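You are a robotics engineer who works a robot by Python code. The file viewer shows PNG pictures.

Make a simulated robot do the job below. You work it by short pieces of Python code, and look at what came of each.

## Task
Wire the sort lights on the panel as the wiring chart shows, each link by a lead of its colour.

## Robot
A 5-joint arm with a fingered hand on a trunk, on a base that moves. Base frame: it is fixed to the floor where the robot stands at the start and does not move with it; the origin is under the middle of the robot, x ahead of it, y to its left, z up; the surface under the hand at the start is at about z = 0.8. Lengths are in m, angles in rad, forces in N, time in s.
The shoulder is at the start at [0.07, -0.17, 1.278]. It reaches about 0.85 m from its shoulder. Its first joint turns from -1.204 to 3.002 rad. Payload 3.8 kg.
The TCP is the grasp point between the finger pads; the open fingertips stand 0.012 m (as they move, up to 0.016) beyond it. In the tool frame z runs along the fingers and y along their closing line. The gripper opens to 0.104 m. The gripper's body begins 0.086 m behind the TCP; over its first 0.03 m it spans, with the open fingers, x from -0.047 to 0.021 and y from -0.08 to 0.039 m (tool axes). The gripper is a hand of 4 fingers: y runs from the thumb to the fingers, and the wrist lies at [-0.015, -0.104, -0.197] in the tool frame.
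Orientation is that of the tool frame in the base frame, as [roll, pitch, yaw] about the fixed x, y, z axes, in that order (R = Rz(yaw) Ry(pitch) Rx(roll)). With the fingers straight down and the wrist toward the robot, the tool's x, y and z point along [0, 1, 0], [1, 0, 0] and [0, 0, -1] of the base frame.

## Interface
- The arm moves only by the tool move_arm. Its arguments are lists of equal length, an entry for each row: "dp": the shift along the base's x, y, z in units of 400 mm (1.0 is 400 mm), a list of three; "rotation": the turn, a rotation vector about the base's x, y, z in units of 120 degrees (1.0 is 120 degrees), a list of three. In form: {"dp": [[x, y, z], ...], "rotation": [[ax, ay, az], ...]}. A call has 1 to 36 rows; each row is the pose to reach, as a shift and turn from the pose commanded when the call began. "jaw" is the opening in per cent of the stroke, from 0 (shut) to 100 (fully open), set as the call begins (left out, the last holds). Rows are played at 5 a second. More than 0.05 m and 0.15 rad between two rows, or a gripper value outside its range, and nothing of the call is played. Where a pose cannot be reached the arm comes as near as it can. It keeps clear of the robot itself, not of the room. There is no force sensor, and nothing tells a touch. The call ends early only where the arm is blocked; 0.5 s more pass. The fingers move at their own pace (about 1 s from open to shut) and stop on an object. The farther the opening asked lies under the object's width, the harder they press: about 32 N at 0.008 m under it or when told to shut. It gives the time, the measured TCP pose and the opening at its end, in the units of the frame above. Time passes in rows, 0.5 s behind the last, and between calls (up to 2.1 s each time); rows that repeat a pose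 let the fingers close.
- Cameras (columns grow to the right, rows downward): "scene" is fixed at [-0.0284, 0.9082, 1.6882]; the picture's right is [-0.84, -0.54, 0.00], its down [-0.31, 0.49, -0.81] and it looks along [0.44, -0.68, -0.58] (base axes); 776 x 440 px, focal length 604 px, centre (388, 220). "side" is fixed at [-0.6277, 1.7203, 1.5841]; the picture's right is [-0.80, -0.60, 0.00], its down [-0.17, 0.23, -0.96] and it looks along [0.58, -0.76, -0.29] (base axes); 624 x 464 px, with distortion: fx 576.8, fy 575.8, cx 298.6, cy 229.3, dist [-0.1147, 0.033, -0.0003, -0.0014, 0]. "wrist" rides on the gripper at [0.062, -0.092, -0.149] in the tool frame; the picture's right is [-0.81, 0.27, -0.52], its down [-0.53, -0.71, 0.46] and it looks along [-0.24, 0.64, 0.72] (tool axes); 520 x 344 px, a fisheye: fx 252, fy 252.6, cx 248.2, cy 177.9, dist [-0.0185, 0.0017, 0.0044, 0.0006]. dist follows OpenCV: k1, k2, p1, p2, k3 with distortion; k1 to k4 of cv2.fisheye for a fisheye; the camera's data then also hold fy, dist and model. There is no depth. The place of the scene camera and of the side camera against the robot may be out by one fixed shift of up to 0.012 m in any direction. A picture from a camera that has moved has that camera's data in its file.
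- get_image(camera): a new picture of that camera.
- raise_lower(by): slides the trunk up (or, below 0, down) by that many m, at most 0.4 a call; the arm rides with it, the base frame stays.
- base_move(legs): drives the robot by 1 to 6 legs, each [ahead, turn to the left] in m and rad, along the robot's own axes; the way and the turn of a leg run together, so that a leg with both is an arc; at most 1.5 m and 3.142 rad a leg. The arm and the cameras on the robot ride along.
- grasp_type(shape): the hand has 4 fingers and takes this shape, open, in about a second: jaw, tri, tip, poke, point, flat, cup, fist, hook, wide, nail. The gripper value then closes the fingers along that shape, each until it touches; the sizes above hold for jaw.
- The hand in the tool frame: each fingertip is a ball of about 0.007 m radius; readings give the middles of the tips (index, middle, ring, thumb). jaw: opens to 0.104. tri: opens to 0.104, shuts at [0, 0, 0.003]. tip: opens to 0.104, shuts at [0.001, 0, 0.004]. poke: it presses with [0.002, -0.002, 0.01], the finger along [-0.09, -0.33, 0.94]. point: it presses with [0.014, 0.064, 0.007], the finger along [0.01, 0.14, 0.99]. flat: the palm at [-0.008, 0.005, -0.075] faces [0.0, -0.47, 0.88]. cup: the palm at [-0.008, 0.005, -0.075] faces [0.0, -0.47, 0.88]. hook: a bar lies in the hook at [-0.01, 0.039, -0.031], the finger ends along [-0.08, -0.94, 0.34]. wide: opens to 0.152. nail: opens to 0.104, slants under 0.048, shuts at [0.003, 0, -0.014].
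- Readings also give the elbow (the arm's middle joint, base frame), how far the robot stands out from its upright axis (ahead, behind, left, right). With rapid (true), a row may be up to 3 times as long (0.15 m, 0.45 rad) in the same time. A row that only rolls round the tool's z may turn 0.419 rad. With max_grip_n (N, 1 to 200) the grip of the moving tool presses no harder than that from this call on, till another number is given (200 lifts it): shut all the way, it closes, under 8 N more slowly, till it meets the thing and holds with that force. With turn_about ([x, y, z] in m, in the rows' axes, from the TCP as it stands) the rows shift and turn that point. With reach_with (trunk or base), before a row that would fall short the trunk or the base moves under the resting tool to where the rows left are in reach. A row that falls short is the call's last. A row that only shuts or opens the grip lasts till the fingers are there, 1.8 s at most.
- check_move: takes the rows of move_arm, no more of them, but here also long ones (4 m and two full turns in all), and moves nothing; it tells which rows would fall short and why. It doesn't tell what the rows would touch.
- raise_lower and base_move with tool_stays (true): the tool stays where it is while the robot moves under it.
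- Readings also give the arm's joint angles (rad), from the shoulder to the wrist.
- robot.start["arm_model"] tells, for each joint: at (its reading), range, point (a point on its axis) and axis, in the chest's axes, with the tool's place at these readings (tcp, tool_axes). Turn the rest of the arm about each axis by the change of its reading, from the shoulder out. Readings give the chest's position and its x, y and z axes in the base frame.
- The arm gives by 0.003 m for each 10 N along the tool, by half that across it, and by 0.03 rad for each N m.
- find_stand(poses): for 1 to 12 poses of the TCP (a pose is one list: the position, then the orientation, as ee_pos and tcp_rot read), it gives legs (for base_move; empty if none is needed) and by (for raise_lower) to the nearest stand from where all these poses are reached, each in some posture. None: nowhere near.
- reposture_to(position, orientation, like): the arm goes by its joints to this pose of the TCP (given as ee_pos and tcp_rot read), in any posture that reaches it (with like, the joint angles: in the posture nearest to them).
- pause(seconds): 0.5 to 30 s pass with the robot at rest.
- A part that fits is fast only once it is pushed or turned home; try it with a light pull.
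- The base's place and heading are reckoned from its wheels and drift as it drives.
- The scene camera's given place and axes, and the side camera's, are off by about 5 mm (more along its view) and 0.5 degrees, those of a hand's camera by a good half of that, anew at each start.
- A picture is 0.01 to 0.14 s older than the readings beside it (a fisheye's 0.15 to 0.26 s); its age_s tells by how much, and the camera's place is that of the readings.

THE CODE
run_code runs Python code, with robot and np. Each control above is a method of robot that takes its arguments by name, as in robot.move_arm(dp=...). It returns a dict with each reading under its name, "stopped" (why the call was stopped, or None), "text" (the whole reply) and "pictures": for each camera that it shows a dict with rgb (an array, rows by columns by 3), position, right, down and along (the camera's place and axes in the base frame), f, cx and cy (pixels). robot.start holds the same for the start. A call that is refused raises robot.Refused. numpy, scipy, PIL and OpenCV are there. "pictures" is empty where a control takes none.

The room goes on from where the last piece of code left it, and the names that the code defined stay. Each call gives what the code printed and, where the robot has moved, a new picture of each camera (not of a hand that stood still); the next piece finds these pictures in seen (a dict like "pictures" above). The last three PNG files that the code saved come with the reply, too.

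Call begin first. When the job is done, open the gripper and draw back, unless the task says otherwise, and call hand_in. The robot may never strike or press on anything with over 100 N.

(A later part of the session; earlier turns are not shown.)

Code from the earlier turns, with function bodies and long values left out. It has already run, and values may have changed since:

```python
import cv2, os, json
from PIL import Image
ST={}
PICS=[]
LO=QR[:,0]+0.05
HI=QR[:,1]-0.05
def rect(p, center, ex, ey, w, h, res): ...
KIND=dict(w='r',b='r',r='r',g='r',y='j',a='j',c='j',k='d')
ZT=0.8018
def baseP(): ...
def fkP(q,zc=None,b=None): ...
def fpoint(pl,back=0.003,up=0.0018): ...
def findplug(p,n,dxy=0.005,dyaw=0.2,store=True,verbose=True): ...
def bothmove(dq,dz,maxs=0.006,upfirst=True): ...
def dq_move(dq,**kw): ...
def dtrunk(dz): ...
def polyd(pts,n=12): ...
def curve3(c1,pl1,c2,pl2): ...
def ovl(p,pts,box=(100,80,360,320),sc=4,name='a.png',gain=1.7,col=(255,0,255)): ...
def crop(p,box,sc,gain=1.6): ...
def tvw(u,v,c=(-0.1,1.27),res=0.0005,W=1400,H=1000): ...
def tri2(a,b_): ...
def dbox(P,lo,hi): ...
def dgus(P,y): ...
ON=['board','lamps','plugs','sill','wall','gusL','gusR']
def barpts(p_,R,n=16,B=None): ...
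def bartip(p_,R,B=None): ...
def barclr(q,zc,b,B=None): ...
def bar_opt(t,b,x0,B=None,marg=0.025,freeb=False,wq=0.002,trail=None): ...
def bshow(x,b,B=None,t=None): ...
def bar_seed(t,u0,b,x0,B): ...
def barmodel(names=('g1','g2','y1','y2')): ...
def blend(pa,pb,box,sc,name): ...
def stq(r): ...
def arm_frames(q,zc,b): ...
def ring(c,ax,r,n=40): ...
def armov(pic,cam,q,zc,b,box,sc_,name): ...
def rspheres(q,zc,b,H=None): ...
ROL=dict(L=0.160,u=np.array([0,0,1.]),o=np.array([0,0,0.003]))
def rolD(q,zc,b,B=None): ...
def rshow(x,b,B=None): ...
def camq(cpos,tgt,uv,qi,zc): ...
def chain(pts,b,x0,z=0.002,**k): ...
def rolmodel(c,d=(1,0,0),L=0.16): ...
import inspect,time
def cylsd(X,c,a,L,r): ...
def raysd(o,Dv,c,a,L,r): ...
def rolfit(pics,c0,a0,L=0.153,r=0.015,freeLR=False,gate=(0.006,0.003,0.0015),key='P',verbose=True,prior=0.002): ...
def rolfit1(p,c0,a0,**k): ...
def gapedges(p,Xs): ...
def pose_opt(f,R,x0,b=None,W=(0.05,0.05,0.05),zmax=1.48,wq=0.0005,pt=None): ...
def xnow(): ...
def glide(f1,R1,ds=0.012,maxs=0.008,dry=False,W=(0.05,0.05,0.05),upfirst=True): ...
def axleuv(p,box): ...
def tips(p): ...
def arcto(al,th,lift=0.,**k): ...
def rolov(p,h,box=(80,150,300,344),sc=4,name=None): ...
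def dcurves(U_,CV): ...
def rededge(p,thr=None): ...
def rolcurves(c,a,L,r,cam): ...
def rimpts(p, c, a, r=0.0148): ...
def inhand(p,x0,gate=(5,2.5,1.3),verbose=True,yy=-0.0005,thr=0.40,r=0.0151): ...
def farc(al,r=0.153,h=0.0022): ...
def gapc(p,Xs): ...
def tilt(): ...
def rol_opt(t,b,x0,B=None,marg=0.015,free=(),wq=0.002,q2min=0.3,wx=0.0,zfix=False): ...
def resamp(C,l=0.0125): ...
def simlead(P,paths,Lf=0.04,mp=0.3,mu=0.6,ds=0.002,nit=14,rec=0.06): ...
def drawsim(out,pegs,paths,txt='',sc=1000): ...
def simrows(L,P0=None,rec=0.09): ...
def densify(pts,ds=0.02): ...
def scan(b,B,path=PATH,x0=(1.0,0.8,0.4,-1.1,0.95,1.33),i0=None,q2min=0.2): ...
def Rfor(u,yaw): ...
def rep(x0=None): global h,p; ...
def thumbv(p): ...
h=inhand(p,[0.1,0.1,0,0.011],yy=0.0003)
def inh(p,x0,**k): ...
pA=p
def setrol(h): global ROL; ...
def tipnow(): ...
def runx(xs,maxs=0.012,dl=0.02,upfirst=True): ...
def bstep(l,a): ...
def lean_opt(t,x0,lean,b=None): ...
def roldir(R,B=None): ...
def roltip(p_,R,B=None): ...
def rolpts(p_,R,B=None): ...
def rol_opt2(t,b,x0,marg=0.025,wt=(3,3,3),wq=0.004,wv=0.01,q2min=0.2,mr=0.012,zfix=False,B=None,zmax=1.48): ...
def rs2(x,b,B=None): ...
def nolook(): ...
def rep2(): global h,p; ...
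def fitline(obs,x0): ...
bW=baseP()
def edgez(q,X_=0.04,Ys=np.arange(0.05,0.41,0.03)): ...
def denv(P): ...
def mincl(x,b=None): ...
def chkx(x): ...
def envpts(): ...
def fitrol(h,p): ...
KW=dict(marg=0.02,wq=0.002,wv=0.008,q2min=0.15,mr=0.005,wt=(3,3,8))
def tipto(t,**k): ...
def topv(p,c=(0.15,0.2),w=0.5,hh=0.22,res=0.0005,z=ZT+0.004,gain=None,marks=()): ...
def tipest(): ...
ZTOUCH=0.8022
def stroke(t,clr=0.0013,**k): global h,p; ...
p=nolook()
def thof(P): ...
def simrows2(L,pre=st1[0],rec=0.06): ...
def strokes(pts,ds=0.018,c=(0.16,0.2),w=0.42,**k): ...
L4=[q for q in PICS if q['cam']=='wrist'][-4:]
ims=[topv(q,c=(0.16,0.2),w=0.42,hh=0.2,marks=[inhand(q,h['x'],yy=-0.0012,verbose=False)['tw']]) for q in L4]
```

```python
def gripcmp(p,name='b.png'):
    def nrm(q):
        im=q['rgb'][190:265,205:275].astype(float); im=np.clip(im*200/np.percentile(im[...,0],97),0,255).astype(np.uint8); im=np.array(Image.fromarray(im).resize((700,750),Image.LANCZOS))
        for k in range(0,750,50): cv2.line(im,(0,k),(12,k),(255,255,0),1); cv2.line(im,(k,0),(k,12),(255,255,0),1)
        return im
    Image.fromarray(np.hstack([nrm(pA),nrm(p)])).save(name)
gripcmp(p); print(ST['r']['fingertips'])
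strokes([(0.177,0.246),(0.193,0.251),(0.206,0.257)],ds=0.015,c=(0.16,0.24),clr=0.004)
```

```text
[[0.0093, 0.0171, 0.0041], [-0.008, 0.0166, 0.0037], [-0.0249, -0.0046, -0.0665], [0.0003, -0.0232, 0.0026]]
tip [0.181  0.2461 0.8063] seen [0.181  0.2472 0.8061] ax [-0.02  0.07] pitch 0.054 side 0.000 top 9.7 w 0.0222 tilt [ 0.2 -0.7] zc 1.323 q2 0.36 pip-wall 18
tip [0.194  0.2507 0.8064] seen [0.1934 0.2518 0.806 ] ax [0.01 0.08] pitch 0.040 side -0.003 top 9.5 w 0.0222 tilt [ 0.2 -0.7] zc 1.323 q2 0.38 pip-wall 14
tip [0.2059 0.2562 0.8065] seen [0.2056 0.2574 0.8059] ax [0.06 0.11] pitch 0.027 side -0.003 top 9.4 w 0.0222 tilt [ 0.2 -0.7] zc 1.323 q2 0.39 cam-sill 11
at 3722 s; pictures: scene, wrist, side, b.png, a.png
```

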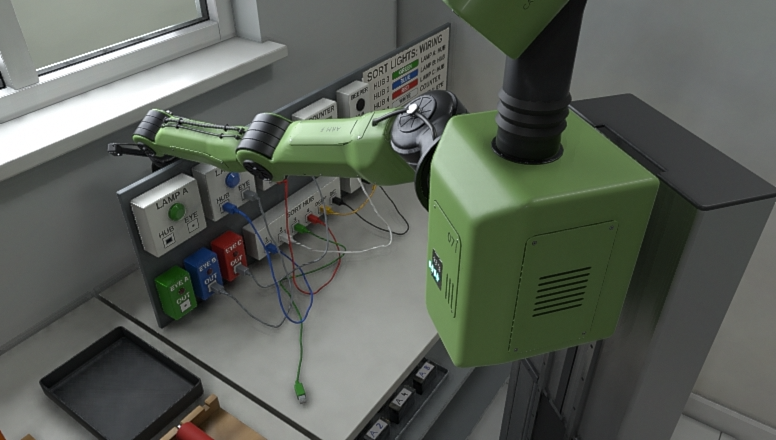

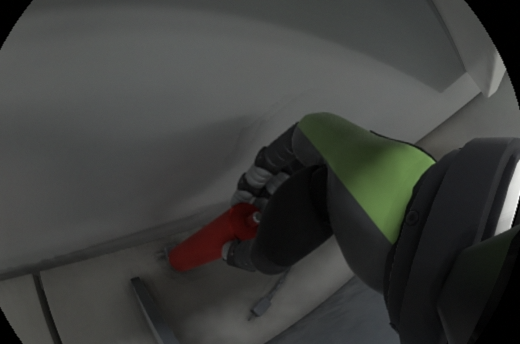

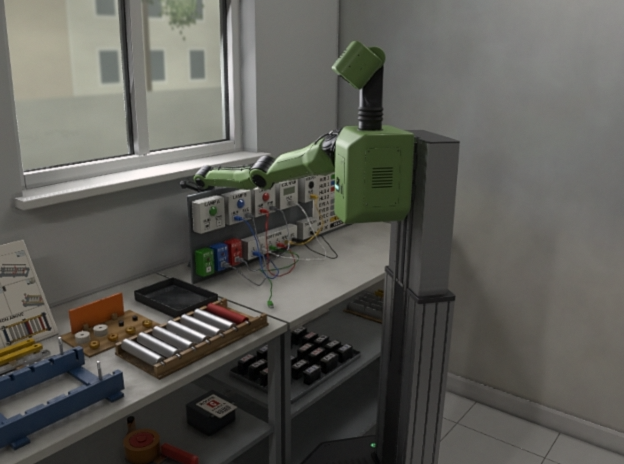

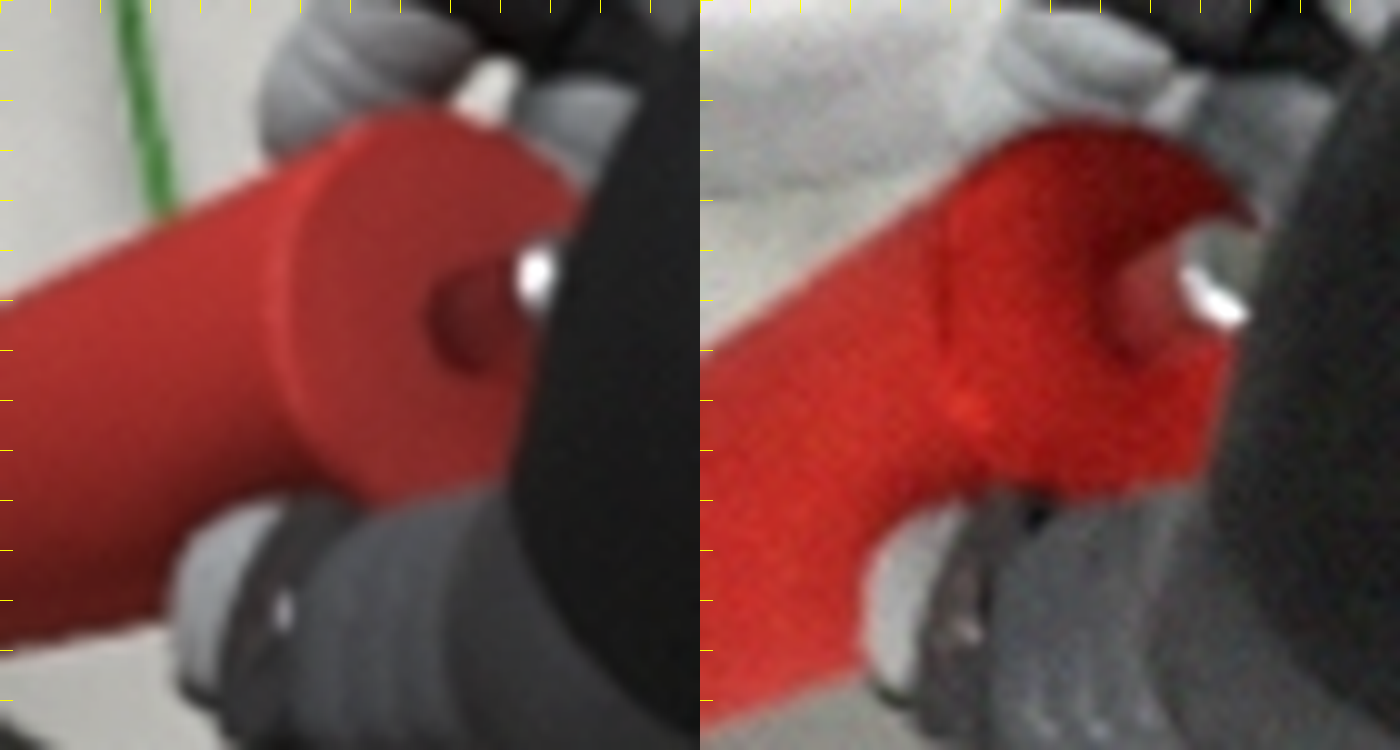

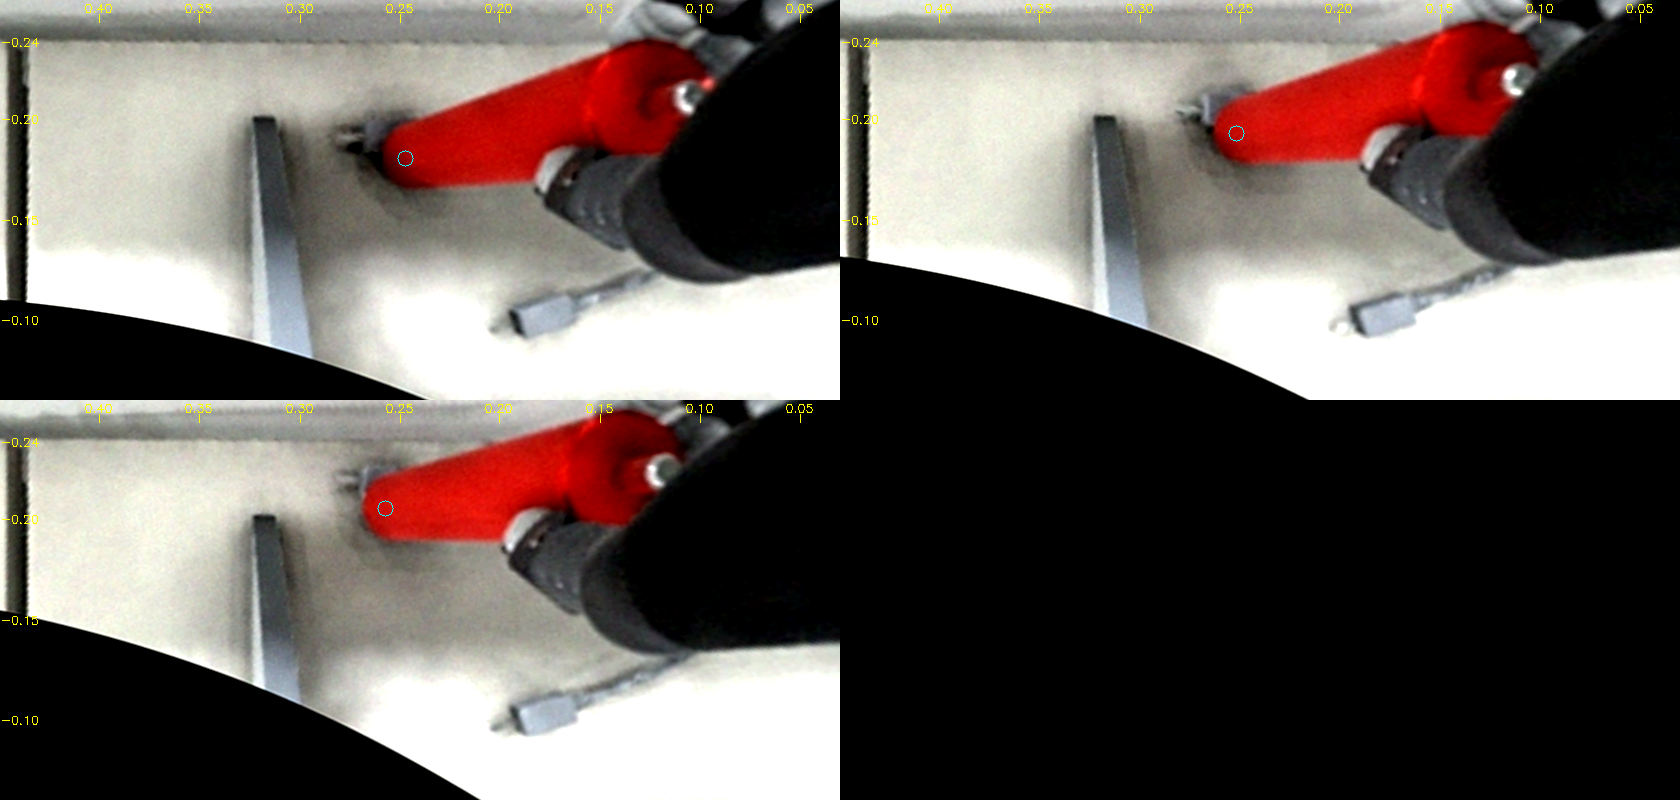

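```python
import inspect,time
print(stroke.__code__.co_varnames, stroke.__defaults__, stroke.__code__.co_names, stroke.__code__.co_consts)
print(KW, ROL, ZTOUCH)
print(ON)
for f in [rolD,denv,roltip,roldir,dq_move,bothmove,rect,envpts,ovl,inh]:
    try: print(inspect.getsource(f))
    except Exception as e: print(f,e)
rep2()
Image.fromarray(topv(p,c=(0.16,0.28),w=0.6,hh=0.24,marks=[h['tw']])).save('a.png')
Image.fromarray(p['rgb']).resize((1560,1032),Image.LANCZOS).save('b.png')
```

```text
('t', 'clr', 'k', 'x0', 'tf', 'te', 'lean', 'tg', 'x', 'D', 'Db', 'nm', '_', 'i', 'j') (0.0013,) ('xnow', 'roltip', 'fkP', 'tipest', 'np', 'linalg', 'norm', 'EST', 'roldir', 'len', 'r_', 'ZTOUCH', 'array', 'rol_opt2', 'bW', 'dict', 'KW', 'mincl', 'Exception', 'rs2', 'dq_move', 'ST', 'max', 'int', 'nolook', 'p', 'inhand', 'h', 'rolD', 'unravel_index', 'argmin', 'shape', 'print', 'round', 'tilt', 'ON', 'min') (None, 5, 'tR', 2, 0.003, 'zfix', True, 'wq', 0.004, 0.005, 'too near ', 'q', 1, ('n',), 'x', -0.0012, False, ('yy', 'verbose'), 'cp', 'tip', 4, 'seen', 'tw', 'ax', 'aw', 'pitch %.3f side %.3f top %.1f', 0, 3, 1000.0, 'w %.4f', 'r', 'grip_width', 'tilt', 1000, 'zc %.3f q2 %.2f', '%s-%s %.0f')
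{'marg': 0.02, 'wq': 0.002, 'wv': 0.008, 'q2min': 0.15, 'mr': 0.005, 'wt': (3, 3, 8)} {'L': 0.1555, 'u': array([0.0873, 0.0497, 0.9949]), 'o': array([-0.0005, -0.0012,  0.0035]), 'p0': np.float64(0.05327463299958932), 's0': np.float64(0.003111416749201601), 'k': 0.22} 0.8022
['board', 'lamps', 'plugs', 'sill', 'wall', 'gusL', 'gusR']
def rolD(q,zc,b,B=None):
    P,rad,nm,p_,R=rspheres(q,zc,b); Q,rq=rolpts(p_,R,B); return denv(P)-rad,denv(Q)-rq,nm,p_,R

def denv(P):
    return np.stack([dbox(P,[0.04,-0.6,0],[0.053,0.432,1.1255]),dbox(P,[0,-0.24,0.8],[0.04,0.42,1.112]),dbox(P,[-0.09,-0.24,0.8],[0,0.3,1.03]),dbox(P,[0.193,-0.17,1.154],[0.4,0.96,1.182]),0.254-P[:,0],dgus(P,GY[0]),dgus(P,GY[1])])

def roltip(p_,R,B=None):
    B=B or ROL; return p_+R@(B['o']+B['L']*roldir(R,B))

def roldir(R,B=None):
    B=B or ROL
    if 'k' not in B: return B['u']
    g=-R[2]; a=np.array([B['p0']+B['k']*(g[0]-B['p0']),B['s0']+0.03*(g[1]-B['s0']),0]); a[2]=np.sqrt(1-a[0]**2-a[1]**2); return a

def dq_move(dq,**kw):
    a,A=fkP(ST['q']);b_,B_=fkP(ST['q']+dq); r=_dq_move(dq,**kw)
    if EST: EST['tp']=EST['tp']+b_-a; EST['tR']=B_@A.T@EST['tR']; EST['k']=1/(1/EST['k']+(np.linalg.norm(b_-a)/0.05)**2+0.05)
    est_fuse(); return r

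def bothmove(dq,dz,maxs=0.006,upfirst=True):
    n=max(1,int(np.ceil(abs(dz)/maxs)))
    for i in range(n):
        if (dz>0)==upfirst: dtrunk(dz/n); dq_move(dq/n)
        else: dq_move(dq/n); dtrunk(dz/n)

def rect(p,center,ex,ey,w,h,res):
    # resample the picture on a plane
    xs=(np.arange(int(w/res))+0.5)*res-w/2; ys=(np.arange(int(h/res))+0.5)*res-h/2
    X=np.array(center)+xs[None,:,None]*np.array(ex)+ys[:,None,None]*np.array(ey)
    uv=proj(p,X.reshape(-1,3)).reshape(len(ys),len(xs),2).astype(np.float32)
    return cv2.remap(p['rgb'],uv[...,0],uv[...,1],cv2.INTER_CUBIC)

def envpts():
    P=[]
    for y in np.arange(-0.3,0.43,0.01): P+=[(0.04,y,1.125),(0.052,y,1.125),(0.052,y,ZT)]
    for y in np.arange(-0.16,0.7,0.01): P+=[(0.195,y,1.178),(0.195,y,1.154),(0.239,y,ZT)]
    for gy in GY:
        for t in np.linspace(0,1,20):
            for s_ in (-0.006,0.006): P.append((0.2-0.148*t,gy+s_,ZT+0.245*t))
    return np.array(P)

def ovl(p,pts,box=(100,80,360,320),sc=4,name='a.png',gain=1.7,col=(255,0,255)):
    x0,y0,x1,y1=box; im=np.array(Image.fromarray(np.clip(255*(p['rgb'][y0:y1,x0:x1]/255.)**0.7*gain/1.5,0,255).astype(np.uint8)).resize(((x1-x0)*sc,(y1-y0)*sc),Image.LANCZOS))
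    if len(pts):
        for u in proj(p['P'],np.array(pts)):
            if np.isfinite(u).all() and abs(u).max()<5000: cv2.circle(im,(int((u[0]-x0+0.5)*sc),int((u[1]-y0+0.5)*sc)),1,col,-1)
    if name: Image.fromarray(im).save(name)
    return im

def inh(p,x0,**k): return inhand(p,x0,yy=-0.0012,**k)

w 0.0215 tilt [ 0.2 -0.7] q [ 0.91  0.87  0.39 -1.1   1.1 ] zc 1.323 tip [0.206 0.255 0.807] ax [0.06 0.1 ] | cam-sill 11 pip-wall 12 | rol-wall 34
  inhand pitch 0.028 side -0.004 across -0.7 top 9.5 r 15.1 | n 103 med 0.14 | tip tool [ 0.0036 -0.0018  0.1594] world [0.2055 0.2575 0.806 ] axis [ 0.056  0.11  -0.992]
at 3723 s; pictures: scene, wrist, side, a.png, b.png
```

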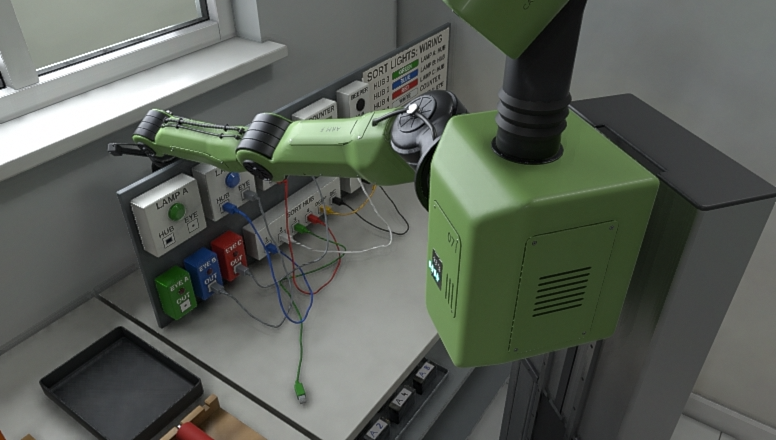

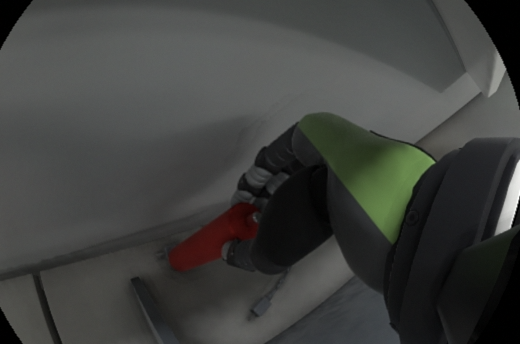

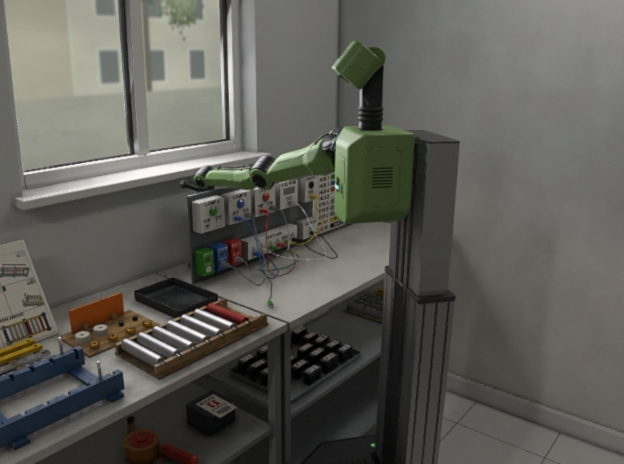

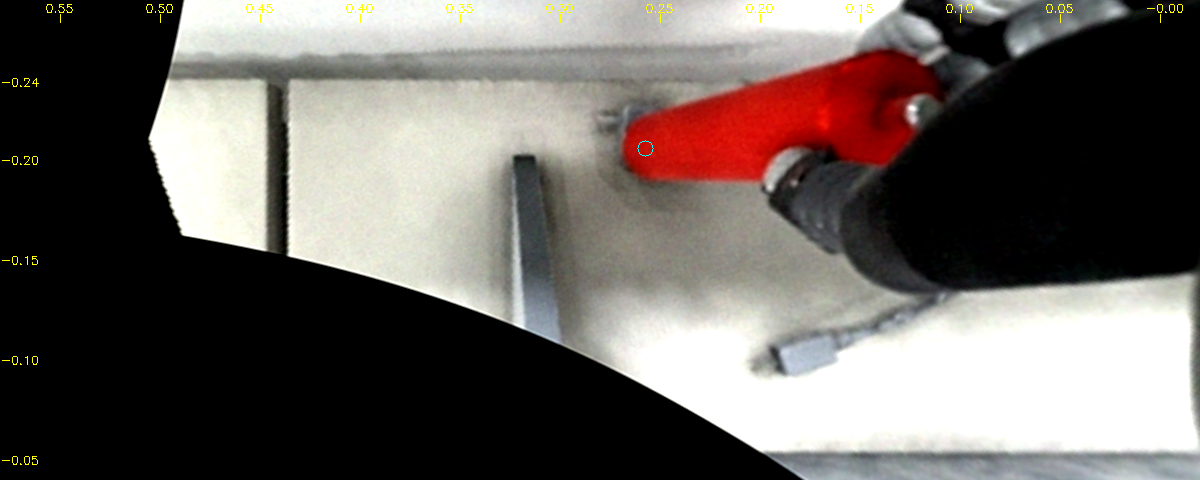

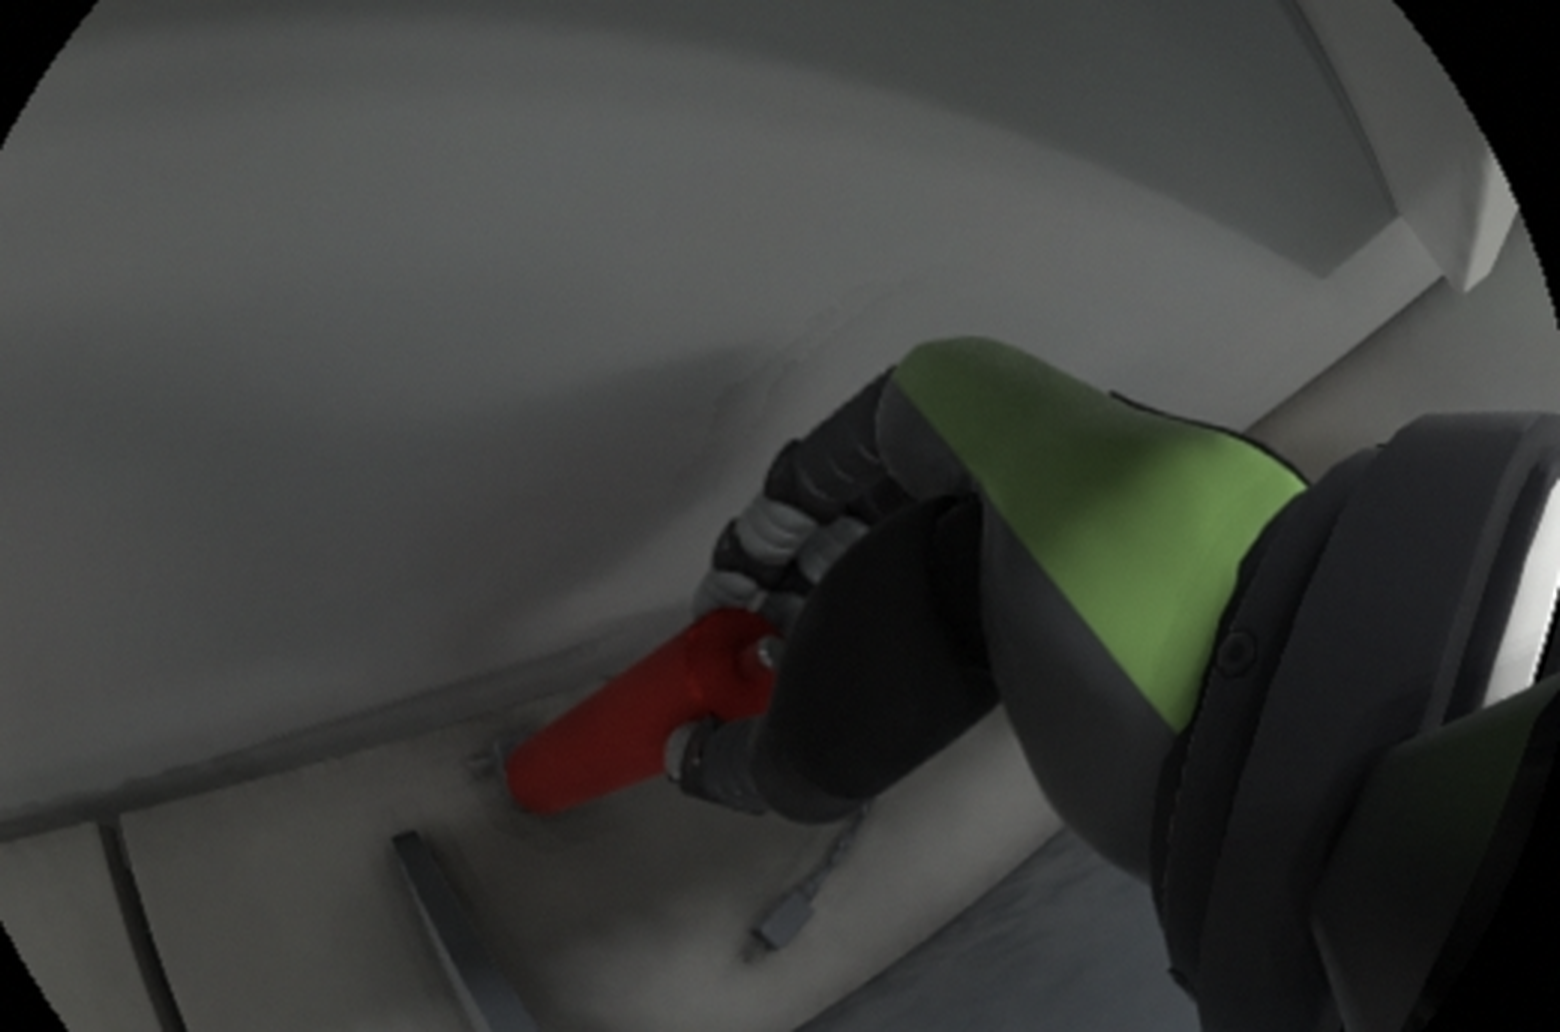

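```python
strokes([(0.200,0.250),(0.198,0.222)],0.015,c=(0.17,0.26),w=0.3,clr=0.003)
im=ovl(p,[h['tw']],box=(110,200,240,310),sc=9,name='b.png',gain=2.4)
```

```text
tip [0.1999 0.246  0.8056] seen [0.2    0.2478 0.8053] ax [0.03 0.1 ] pitch 0.036 side -0.004 top 9.5 w 0.0218 tilt [ 0.3 -0.6] zc 1.323 q2 0.33 cam-sill 12
tip [0.1991 0.234  0.805 ] seen [0.1983 0.2354 0.8045] ax [0.03 0.09] pitch 0.034 side -0.005 top 9.5 w 0.0219 tilt [ 0.3 -0.8] zc 1.321 q2 0.32 pip-wall 13
tip [0.1982 0.221  0.8054] seen [0.1976 0.2223 0.8049] ax [0.02 0.1 ] pitch 0.033 side -0.004 top 9.4 w 0.0219 tilt [ 0.2 -0.7] zc 1.321 q2 0.27 pip-wall 13
at 3728 s; pictures: scene, wrist, side, a.png, b.png
```

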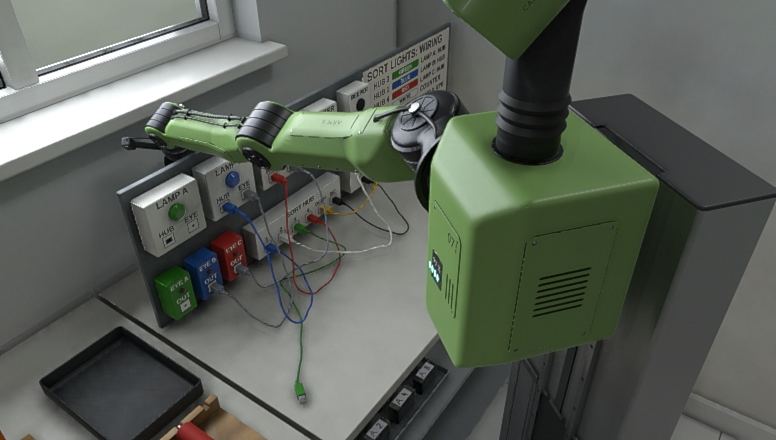

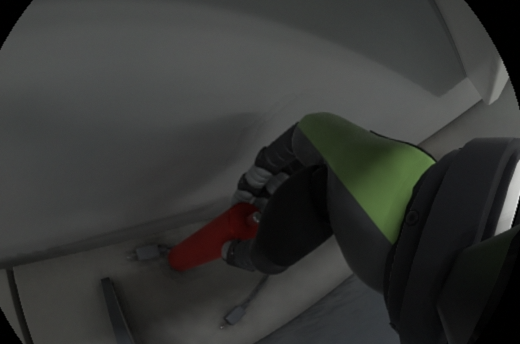

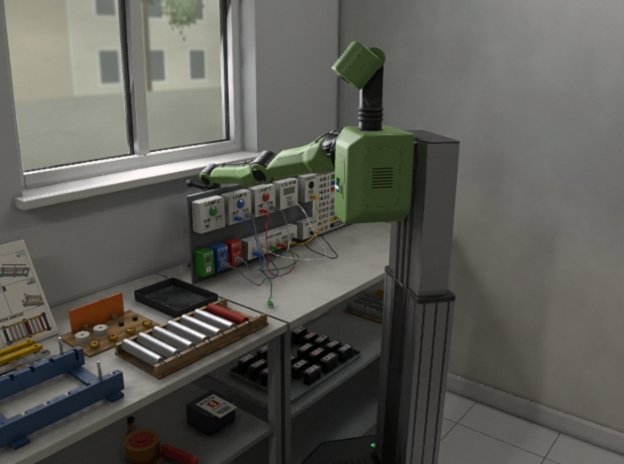

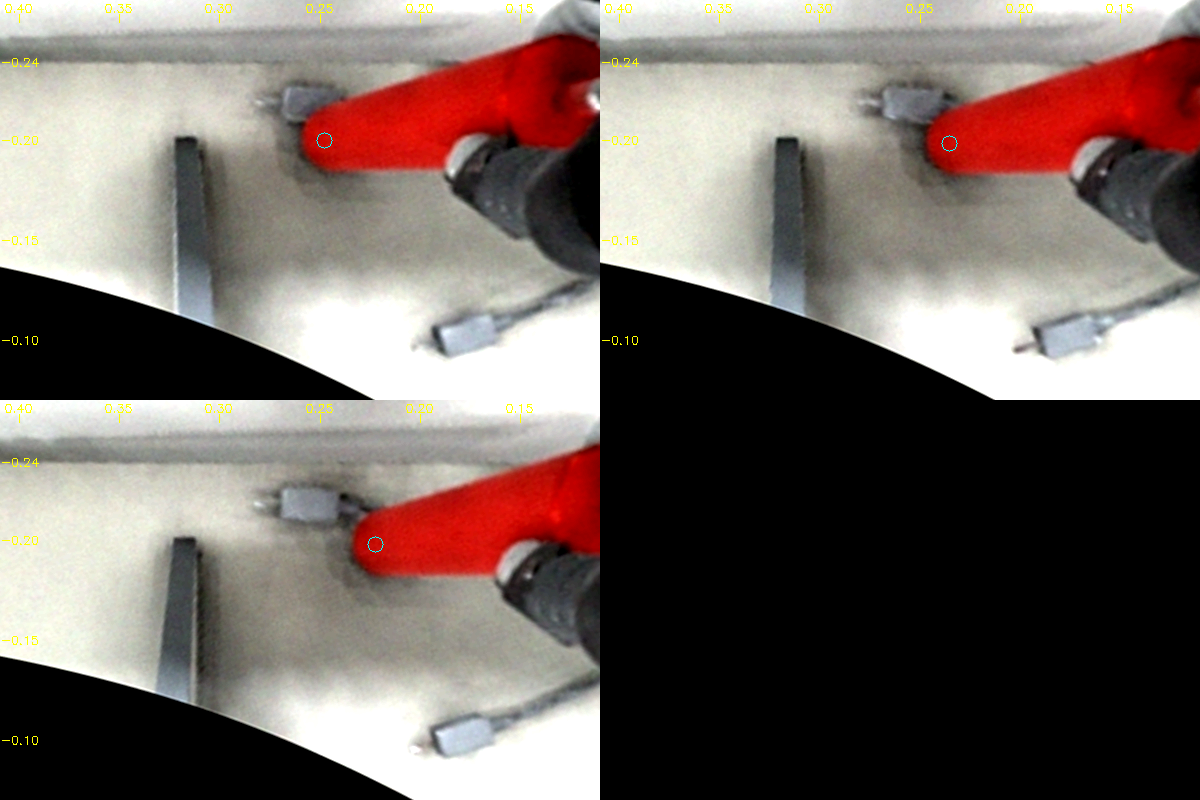

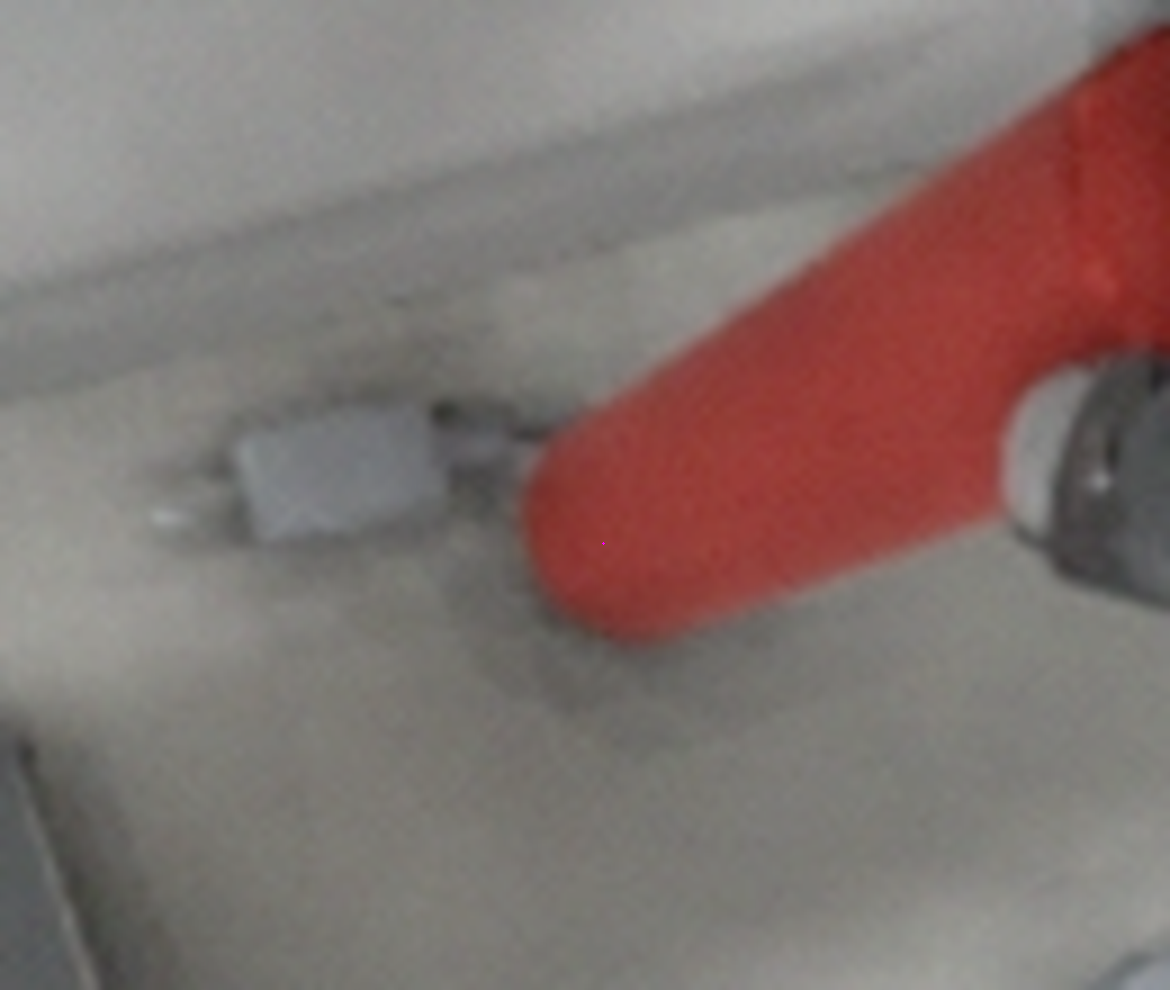

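```python
strokes([(0.2075,0.229),(0.2085,0.238),(0.2095,0.256)],0.008,c=(0.17,0.28),w=0.3,clr=0.002)
```

```text
tip [0.2039 0.226  0.8045] seen [0.2033 0.2277 0.8039] ax [0.04 0.13] pitch 0.024 side -0.005 top 9.3 w 0.0219 tilt [ 0.2 -0.7] zc 1.321 q2 0.20 cam-sill 10
tip [0.2074 0.2322 0.8042] seen [0.2061 0.2334 0.8039] ax [0.05 0.13] pitch 0.015 side -0.007 top 9.7 w 0.0219 tilt [ 0.2 -0.7] zc 1.321 q2 0.23 cam-sill 9
tip [0.2081 0.2403 0.8045] seen [0.2065 0.2409 0.8039] ax [0.05 0.13] pitch 0.011 side -0.005 top 9.4 w 0.0219 tilt [ 0.2 -0.7] zc 1.321 q2 0.26 cam-sill 9
tip [0.2085 0.2477 0.8046] seen [0.2067 0.2485 0.8039] ax [0.05 0.13] pitch 0.010 side -0.007 top 9.4 w 0.0219 tilt [ 0.2 -0.7] zc 1.321 q2 0.28 cam-sill 8
tip [0.2088 0.2562 0.8049] seen [0.2075 0.2554 0.8042] ax [0.06 0.13] pitch 0.005 side 0.004 top 9.6 w 0.0221 tilt [ 0.2 -0.6] zc 1.324 q2 0.29 cam-sill 6
at 3735 s; pictures: scene, wrist, side, a.png
```

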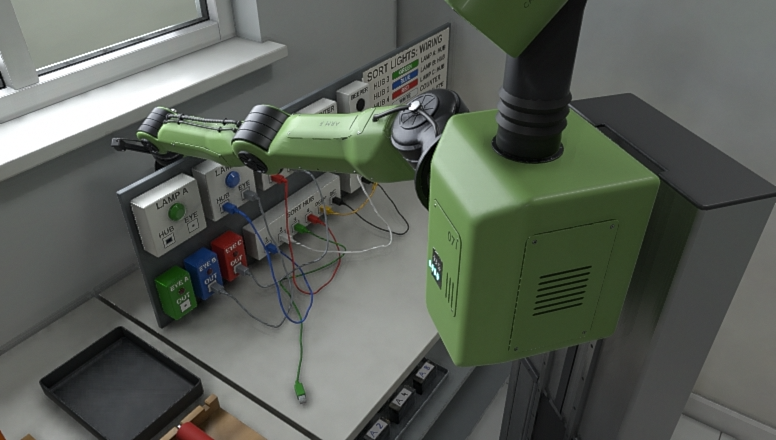

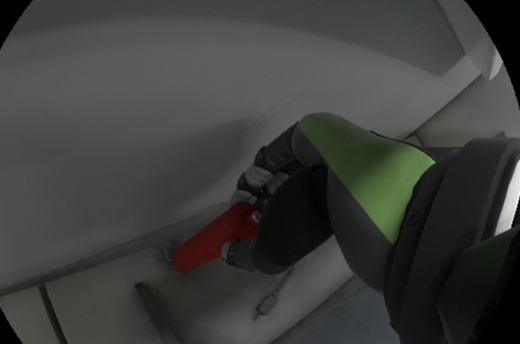

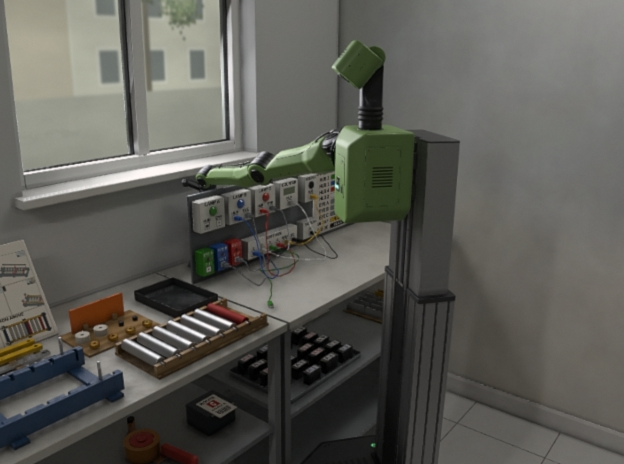

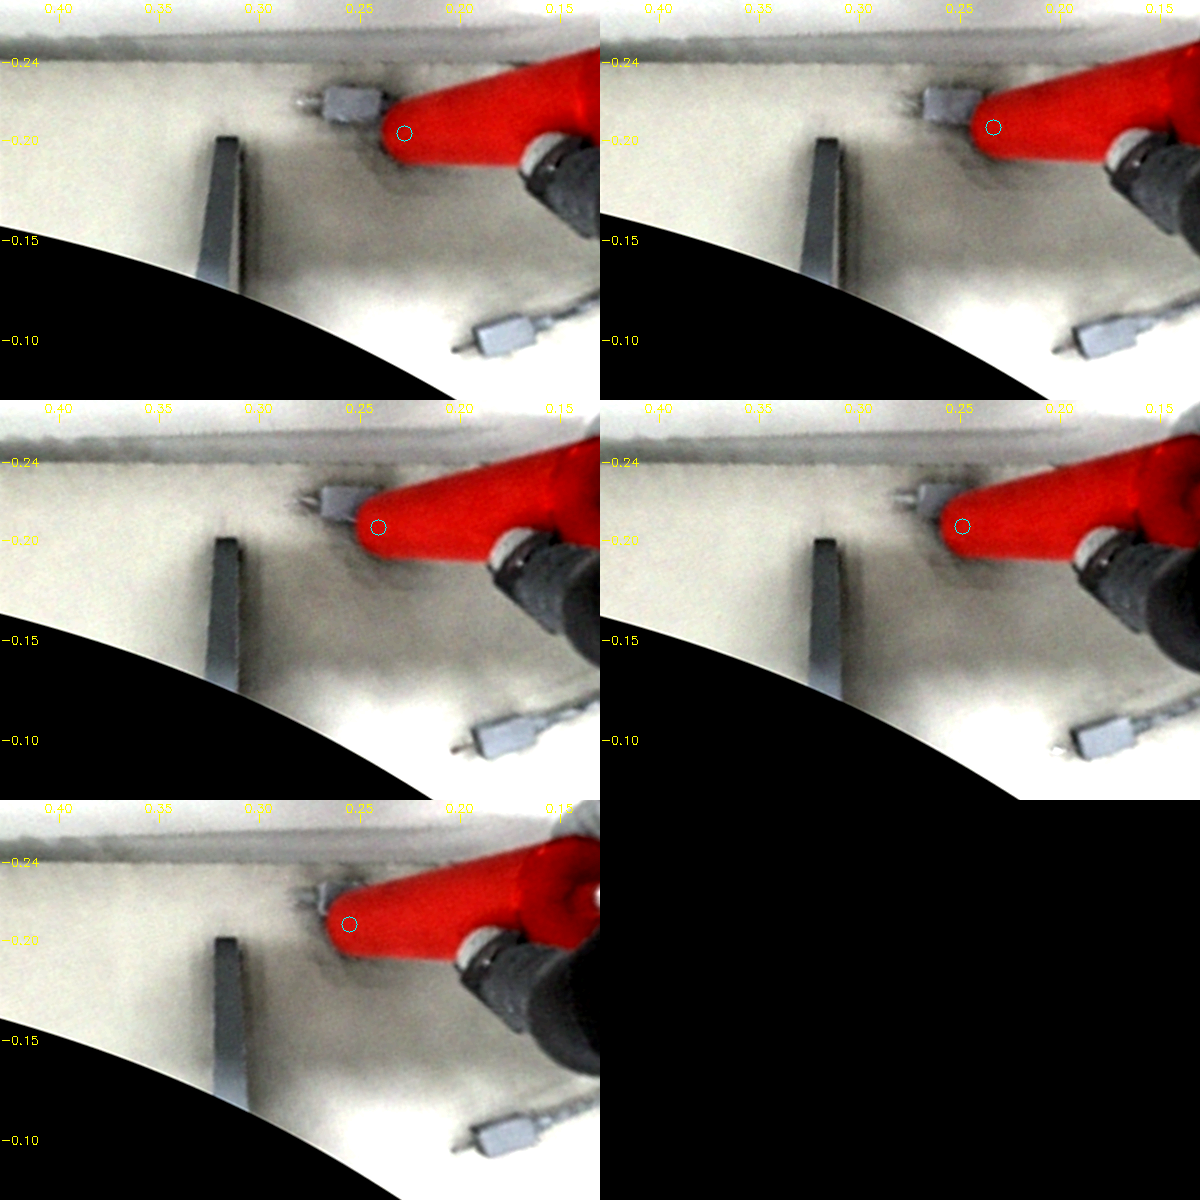

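```python
from scipy.optimize import minimize
def maximin(t,b,x0,zfix=None,q2min=0.15,leanmax=0.3,B=None):
    B=B or ROL
    def parts(x):
        D,Db,nm,p_,R=rolD(x[:5],x[5],b,B); return D,Db,p_,R
    def con(z):
        x=z[:6]; D,Db,p_,R=parts(x); a=R@roldir(R,B)
        return np.r_[(np.sort(D,0)[:3].ravel()-z[6])*100,(leanmax**2-a[0]**2-a[1]**2)*10]
    def eq(z):
        x=z[:6]; p_,R=fkP(x[:5],x[5],b); return (roltip(p_,R,B)-t)*100
    lo=np.r_[LO,1.05];hi=np.r_[HI,1.48]; lo[2]=q2min
    if zfix: lo[5]=zfix-1e-4; hi[5]=zfix+1e-4
    z0=np.r_[np.clip(x0,lo+1e-5,hi-1e-5),0.005]
    o_=minimize(lambda z:-100*z[6]+0.01*((z[:6]-x0)**2).sum(),z0,bounds=list(zip(lo,hi))+[(-0.05,0.05)],constraints=[dict(type='ineq',fun=con),dict(type='eq',fun=eq)],method='SLSQP',options=dict(maxiter=80))
    return o_.x[:6]
def rs3(x,b=None):
    b=bW if b is None else b
    D,Db,nm,p_,R=rolD(x[:5],x[5],b); o_=np.argsort(D.min(1))[:3]
    return 'q %s zc %.3f tip %s ax %s | %s'%(x[:5].round(2),x[5],roltip(p_,R).round(3),(R@roldir(R))[:2].round(2),' '.join('%s-%s %.0f'%(nm[D[i].argmin()],ON[i],D[i].min()*1000) for i in o_))
print(LO,HI,baseP(),bW)
print(rs3(xnow()))
for X in (0.22,0.232):
  for Y in (0.20,0.24,0.28,0.32,0.36,0.40):
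    x_=maximin(np.array([X,Y,0.808]),bW,xnow()); print(rs3(x_))
```

```text
[-1.1019 -0.13    0.4    -1.9571 -2.952 ] [2.9171 1.4    2.4633 1.9571 2.952 ] [-0.6707  0.3309  0.9013] [-0.6706  0.3309  0.9013]
q [ 0.96  0.87  0.29 -1.04  1.13] zc 1.324 tip [0.21  0.257 0.807] ax [0.07 0.14] | cam-sill 6 pip-wall 12 fore-board 16
q [ 0.94  0.92  0.15 -0.85  1.13] zc 1.345 tip [0.22  0.2   0.808] ax [0.12 0.11] | cam-sill 12 pip-wall 12 fore-board 12
q [ 0.94  0.87  0.15 -0.83  1.17] zc 1.359 tip [0.22  0.24  0.808] ax [0.13 0.14] | cam-sill 13 pip-wall 13 fore-board 13
q [ 0.96  0.83  0.15 -0.83  1.2 ] zc 1.364 tip [0.22  0.28  0.808] ax [0.13 0.18] | fore-board 13 pip-wall 13 cam-sill 13
q [ 0.98  0.8   0.15 -0.83  1.23] zc 1.364 tip [0.22  0.32  0.808] ax [0.12 0.22] | fore-board 12 pip-wall 12 cam-sill 12
q [ 1.02  0.76  0.15 -0.84  1.25] zc 1.358 tip [0.22  0.36  0.808] ax [0.12 0.26] | pip-wall 12 fore-board 12 cam-sill 12
q [ 1.02  0.73  0.26 -0.95  1.27] zc 1.337 tip [0.22  0.4   0.808] ax [0.11 0.28] | cam-sill 9 pip-wall 9 fore-board 9
q [ 0.95  0.93  0.15 -0.84  1.19] zc 1.337 tip [0.232 0.2   0.808] ax [0.16 0.12] | fore-board 9 pip-wall 9 cam-sill 9
q [ 0.95  0.88  0.15 -0.82  1.23] zc 1.350 tip [0.232 0.24  0.808] ax [0.16 0.16] | cam-sill 9 pip-wall 9 fore-board 9
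q [ 0.96  0.84  0.15 -0.81  1.26] zc 1.356 tip [0.232 0.28  0.808] ax [0.16 0.2 ] | pip-wall 9 fore-board 9 cam-sill 9
q [ 0.99  0.8   0.15 -0.82  1.29] zc 1.356 tip [0.232 0.32  0.808] ax [0.16 0.24] | fore-board 9 pip-wall 9 cam-sill 9
q [ 0.99  0.77  0.24 -0.9   1.31] zc 1.344 tip [0.232 0.36  0.808] ax [0.15 0.26] | fore-board 7 pip-wall 7 cam-sill 7
q [ 0.99  0.74  0.39 -1.04  1.29] zc 1.312 tip [0.232 0.4   0.808] ax [0.13 0.27] | fore-board 3 pip-wall 3 cam-sill 7
at 3735 s; pictures: none, as the robot has not moved
```

```python
print([ (j['range']) for j in robot.start['arm_model']['joints']] if 'joints' in robot.start['arm_model'] else robot.start['arm_model'])
for zf in (1.325,1.34,1.355):
  for X,Y in ((0.232,0.22),(0.228,0.26),(0.222,0.32),(0.21,0.36)):
    x_=maximin(np.array([X,Y,0.808]),bW,xnow(),zfix=zf,q2min=0.22); print(rs3(x_))
```

```text
{'at': [0.16354, -0.0103, 0.0, 2.45446, 0.0, -1.97205, -0.00436], 'range': [[-1.15192, 2.96706], [-0.40143, 2.56563], [0.0, 0.0], [0.03491, 2.51327], [0.0, 0.0], [-2.00713, 2.00713], [-3.00197, 3.00197]], 'point': [[0.07, -0.1003, 0.0001], [0.07, -0.1694, 0.0001], [0.0865, -0.1684, -0.1004], [0.1545, -0.166, -0.3301], [0.2255, -0.1665, -0.2663], [0.3219, -0.168, -0.0994], [0.355, -0.1675, -0.1433]], 'axis': [[0.0, -1.0, 0.0001], [-0.9867, 0.0, -0.1628], [0.0, 0.0, 0.0], [0.0017, -0.9999, -0.01], [0.0, 0.0, 0.0], [0.0017, -0.9999, -0.01], [0.6019, 0.009, -0.7985]], 'slides': [False, False, False, False, False, False, False], 'tcp': [0.4263, -0.151, -0.2965], 'tool_axes': [[-0.0052, 1.0, 0.0074], [1.0, 0.0052, 0.0001], [0.0001, 0.0074, -1.0]]}
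q [ 0.9   0.91  0.31 -0.98  1.23] zc 1.325 tip [0.232 0.22  0.808] ax [0.15 0.11] | fore-board 7 cam-sill 7 pip-wall 7
q [ 0.89  0.87  0.38 -1.04  1.23] zc 1.325 tip [0.228 0.26  0.808] ax [0.13 0.13] | fore-board 7 cam-sill 7 pip-wall 7
q [ 0.91  0.81  0.42 -1.08  1.23] zc 1.325 tip [0.222 0.32  0.808] ax [0.11 0.17] | fore-board 8 pip-wall 8 cam-sill 8
q [ 0.95  0.76  0.42 -1.1   1.19] zc 1.325 tip [0.21  0.36  0.808] ax [0.07 0.2 ] | fore-board 11 pip-wall 11 cam-sill 11
q [ 0.92  0.9   0.22 -0.89  1.23] zc 1.340 tip [0.232 0.22  0.808] ax [0.16 0.13] | fore-board 8 cam-sill 8 pip-wall 9
q [ 0.9   0.86  0.31 -0.96  1.24] zc 1.340 tip [0.228 0.26  0.808] ax [0.14 0.14] | fore-board 8 cam-sill 8 pip-wall 8
q [ 0.92  0.8   0.36 -1.01  1.24] zc 1.340 tip [0.222 0.32  0.808] ax [0.12 0.18] | fore-board 9 cam-sill 9 pip-wall 9
q [ 0.95  0.76  0.35 -1.03  1.2 ] zc 1.340 tip [0.21  0.36  0.808] ax [0.08 0.21] | fore-board 12 pip-wall 12 cam-sill 12
q [ 0.88  0.89  0.22 -0.9   1.41] zc 1.355 tip [0.232 0.22  0.808] ax [0.2  0.15] | cam-sill 5 fore-board 5 pip-wall 21
q [ 0.92  0.85  0.22 -0.88  1.27] zc 1.355 tip [0.228 0.26  0.808] ax [0.15 0.16] | cam-sill 9 fore-board 9 pip-wall 12
q [ 0.94  0.8   0.26 -0.92  1.25] zc 1.355 tip [0.222 0.32  0.808] ax [0.12 0.2 ] | fore-board 11 cam-sill 11 pip-wall 11
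q [ 0.97  0.75  0.26 -0.94  1.21] zc 1.355 tip [0.21  0.36  0.808] ax [0.09 0.22] | fore-board 14 cam-sill 14 pip-wall 14
at 3735 s; pictures: none, as the robot has not moved
```

```python
def stroke2(t,clr=0.0045,minc=0.0055,q2min=0.22):
    global p,h
    x0=xnow(); b=baseP(); p0,R0=fkP(x0[:5],x0[5],b); off=tipest()-roltip(p0,R0)
    tg=np.array([t[0],t[1],ZTOUCH+clr])-off
    x_=maximin(tg,b,x0,zfix=x0[5],q2min=q2min); x_[5]=x0[5]
    if np.abs(x_-x0).max()>0.25 or np.linalg.norm(roltip(*fkP(x_[:5],x_[5],b))-tg)>0.001: raise Exception('jump '+rs3(x_,b))
    if min(mincl(x0+(x_-x0)*u_,b) for u_ in (0.5,1))<minc: raise Exception('too near '+rs3(x_,b))
    dq_move(x_[:5]-ST['q'],n=max(2,int(np.linalg.norm(tg-roltip(p0,R0))/0.004)+1,int(np.abs(x_-x0).max()/0.03)+1))
    p=nolook(); h=inh(p,h['x'],verbose=False); D,Db,nm,_,_=rolD(ST['q'],ST['cp'][2],b); i,j=np.unravel_index(D.argmin(),D.shape)
    print('tip',tipest().round(4),'seen',h['tw'].round(4),'ax',h['aw'][:2].round(2),'pitch %.3f side %.3f top %.1f'%(h['x'][0],h['x'][1],h['x'][3]*1e3),'tilt',(tilt()[:2]*1000).round(1),'zc %.3f q2 %.2f'%(ST['cp'][2],ST['q'][2]),'%s-%s %.0f'%(nm[i],ON[j],D.min()*1000))
def strokes2(pts,ds=0.008,c=(0.17,0.28),w=0.3,hh=0.16,**k):
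    ims=[]
    try:
      for t in densify([tipest()[:2]]+list(pts),ds)[1:]:
        stroke2(t,**k); ims.append(topv(p,c=c,w=w,hh=hh,marks=[h['tw']],z=ZT+0.008))
        if h['x'][3]<0.0065 or abs(tilt()[0]-0.0002)>0.0005 or abs(tilt()[1]+0.0007)>0.0005 or h['x'][0]<-0.2: print('STOP'); break
    except Exception as e: print('EXC',e)
    ims=ims[-8:]
    if len(ims)%2: ims.append(ims[0]*0)
    if ims: Image.fromarray(np.vstack([np.hstack(ims[i:i+2]) for i in range(0,len(ims),2)])).save('a.png')
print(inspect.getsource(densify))
# first: better posture at the present place, tip a bit inward and higher
stroke2((0.203,0.25),clr=0.012)
for k_ in range(2):
    dtrunk(0.008); print(rs3(xnow())); stroke2((0.203,0.245),clr=0.016)
strokes2([(0.205,0.228)],0.02,clr=0.016)
```

```text
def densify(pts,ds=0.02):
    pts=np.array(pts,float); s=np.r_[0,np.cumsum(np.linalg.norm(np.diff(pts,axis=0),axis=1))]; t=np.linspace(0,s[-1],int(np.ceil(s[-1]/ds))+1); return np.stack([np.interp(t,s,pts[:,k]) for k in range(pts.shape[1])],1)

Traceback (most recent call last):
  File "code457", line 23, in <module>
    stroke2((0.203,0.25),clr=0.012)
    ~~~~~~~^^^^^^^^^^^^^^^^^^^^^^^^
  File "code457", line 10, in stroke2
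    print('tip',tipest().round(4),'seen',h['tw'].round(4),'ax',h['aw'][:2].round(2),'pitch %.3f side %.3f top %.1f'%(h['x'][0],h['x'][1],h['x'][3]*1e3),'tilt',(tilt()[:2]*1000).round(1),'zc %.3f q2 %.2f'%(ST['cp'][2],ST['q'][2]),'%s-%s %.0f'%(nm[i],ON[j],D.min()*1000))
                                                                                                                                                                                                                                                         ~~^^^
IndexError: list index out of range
at 3737 s; pictures: scene, wrist, side
```

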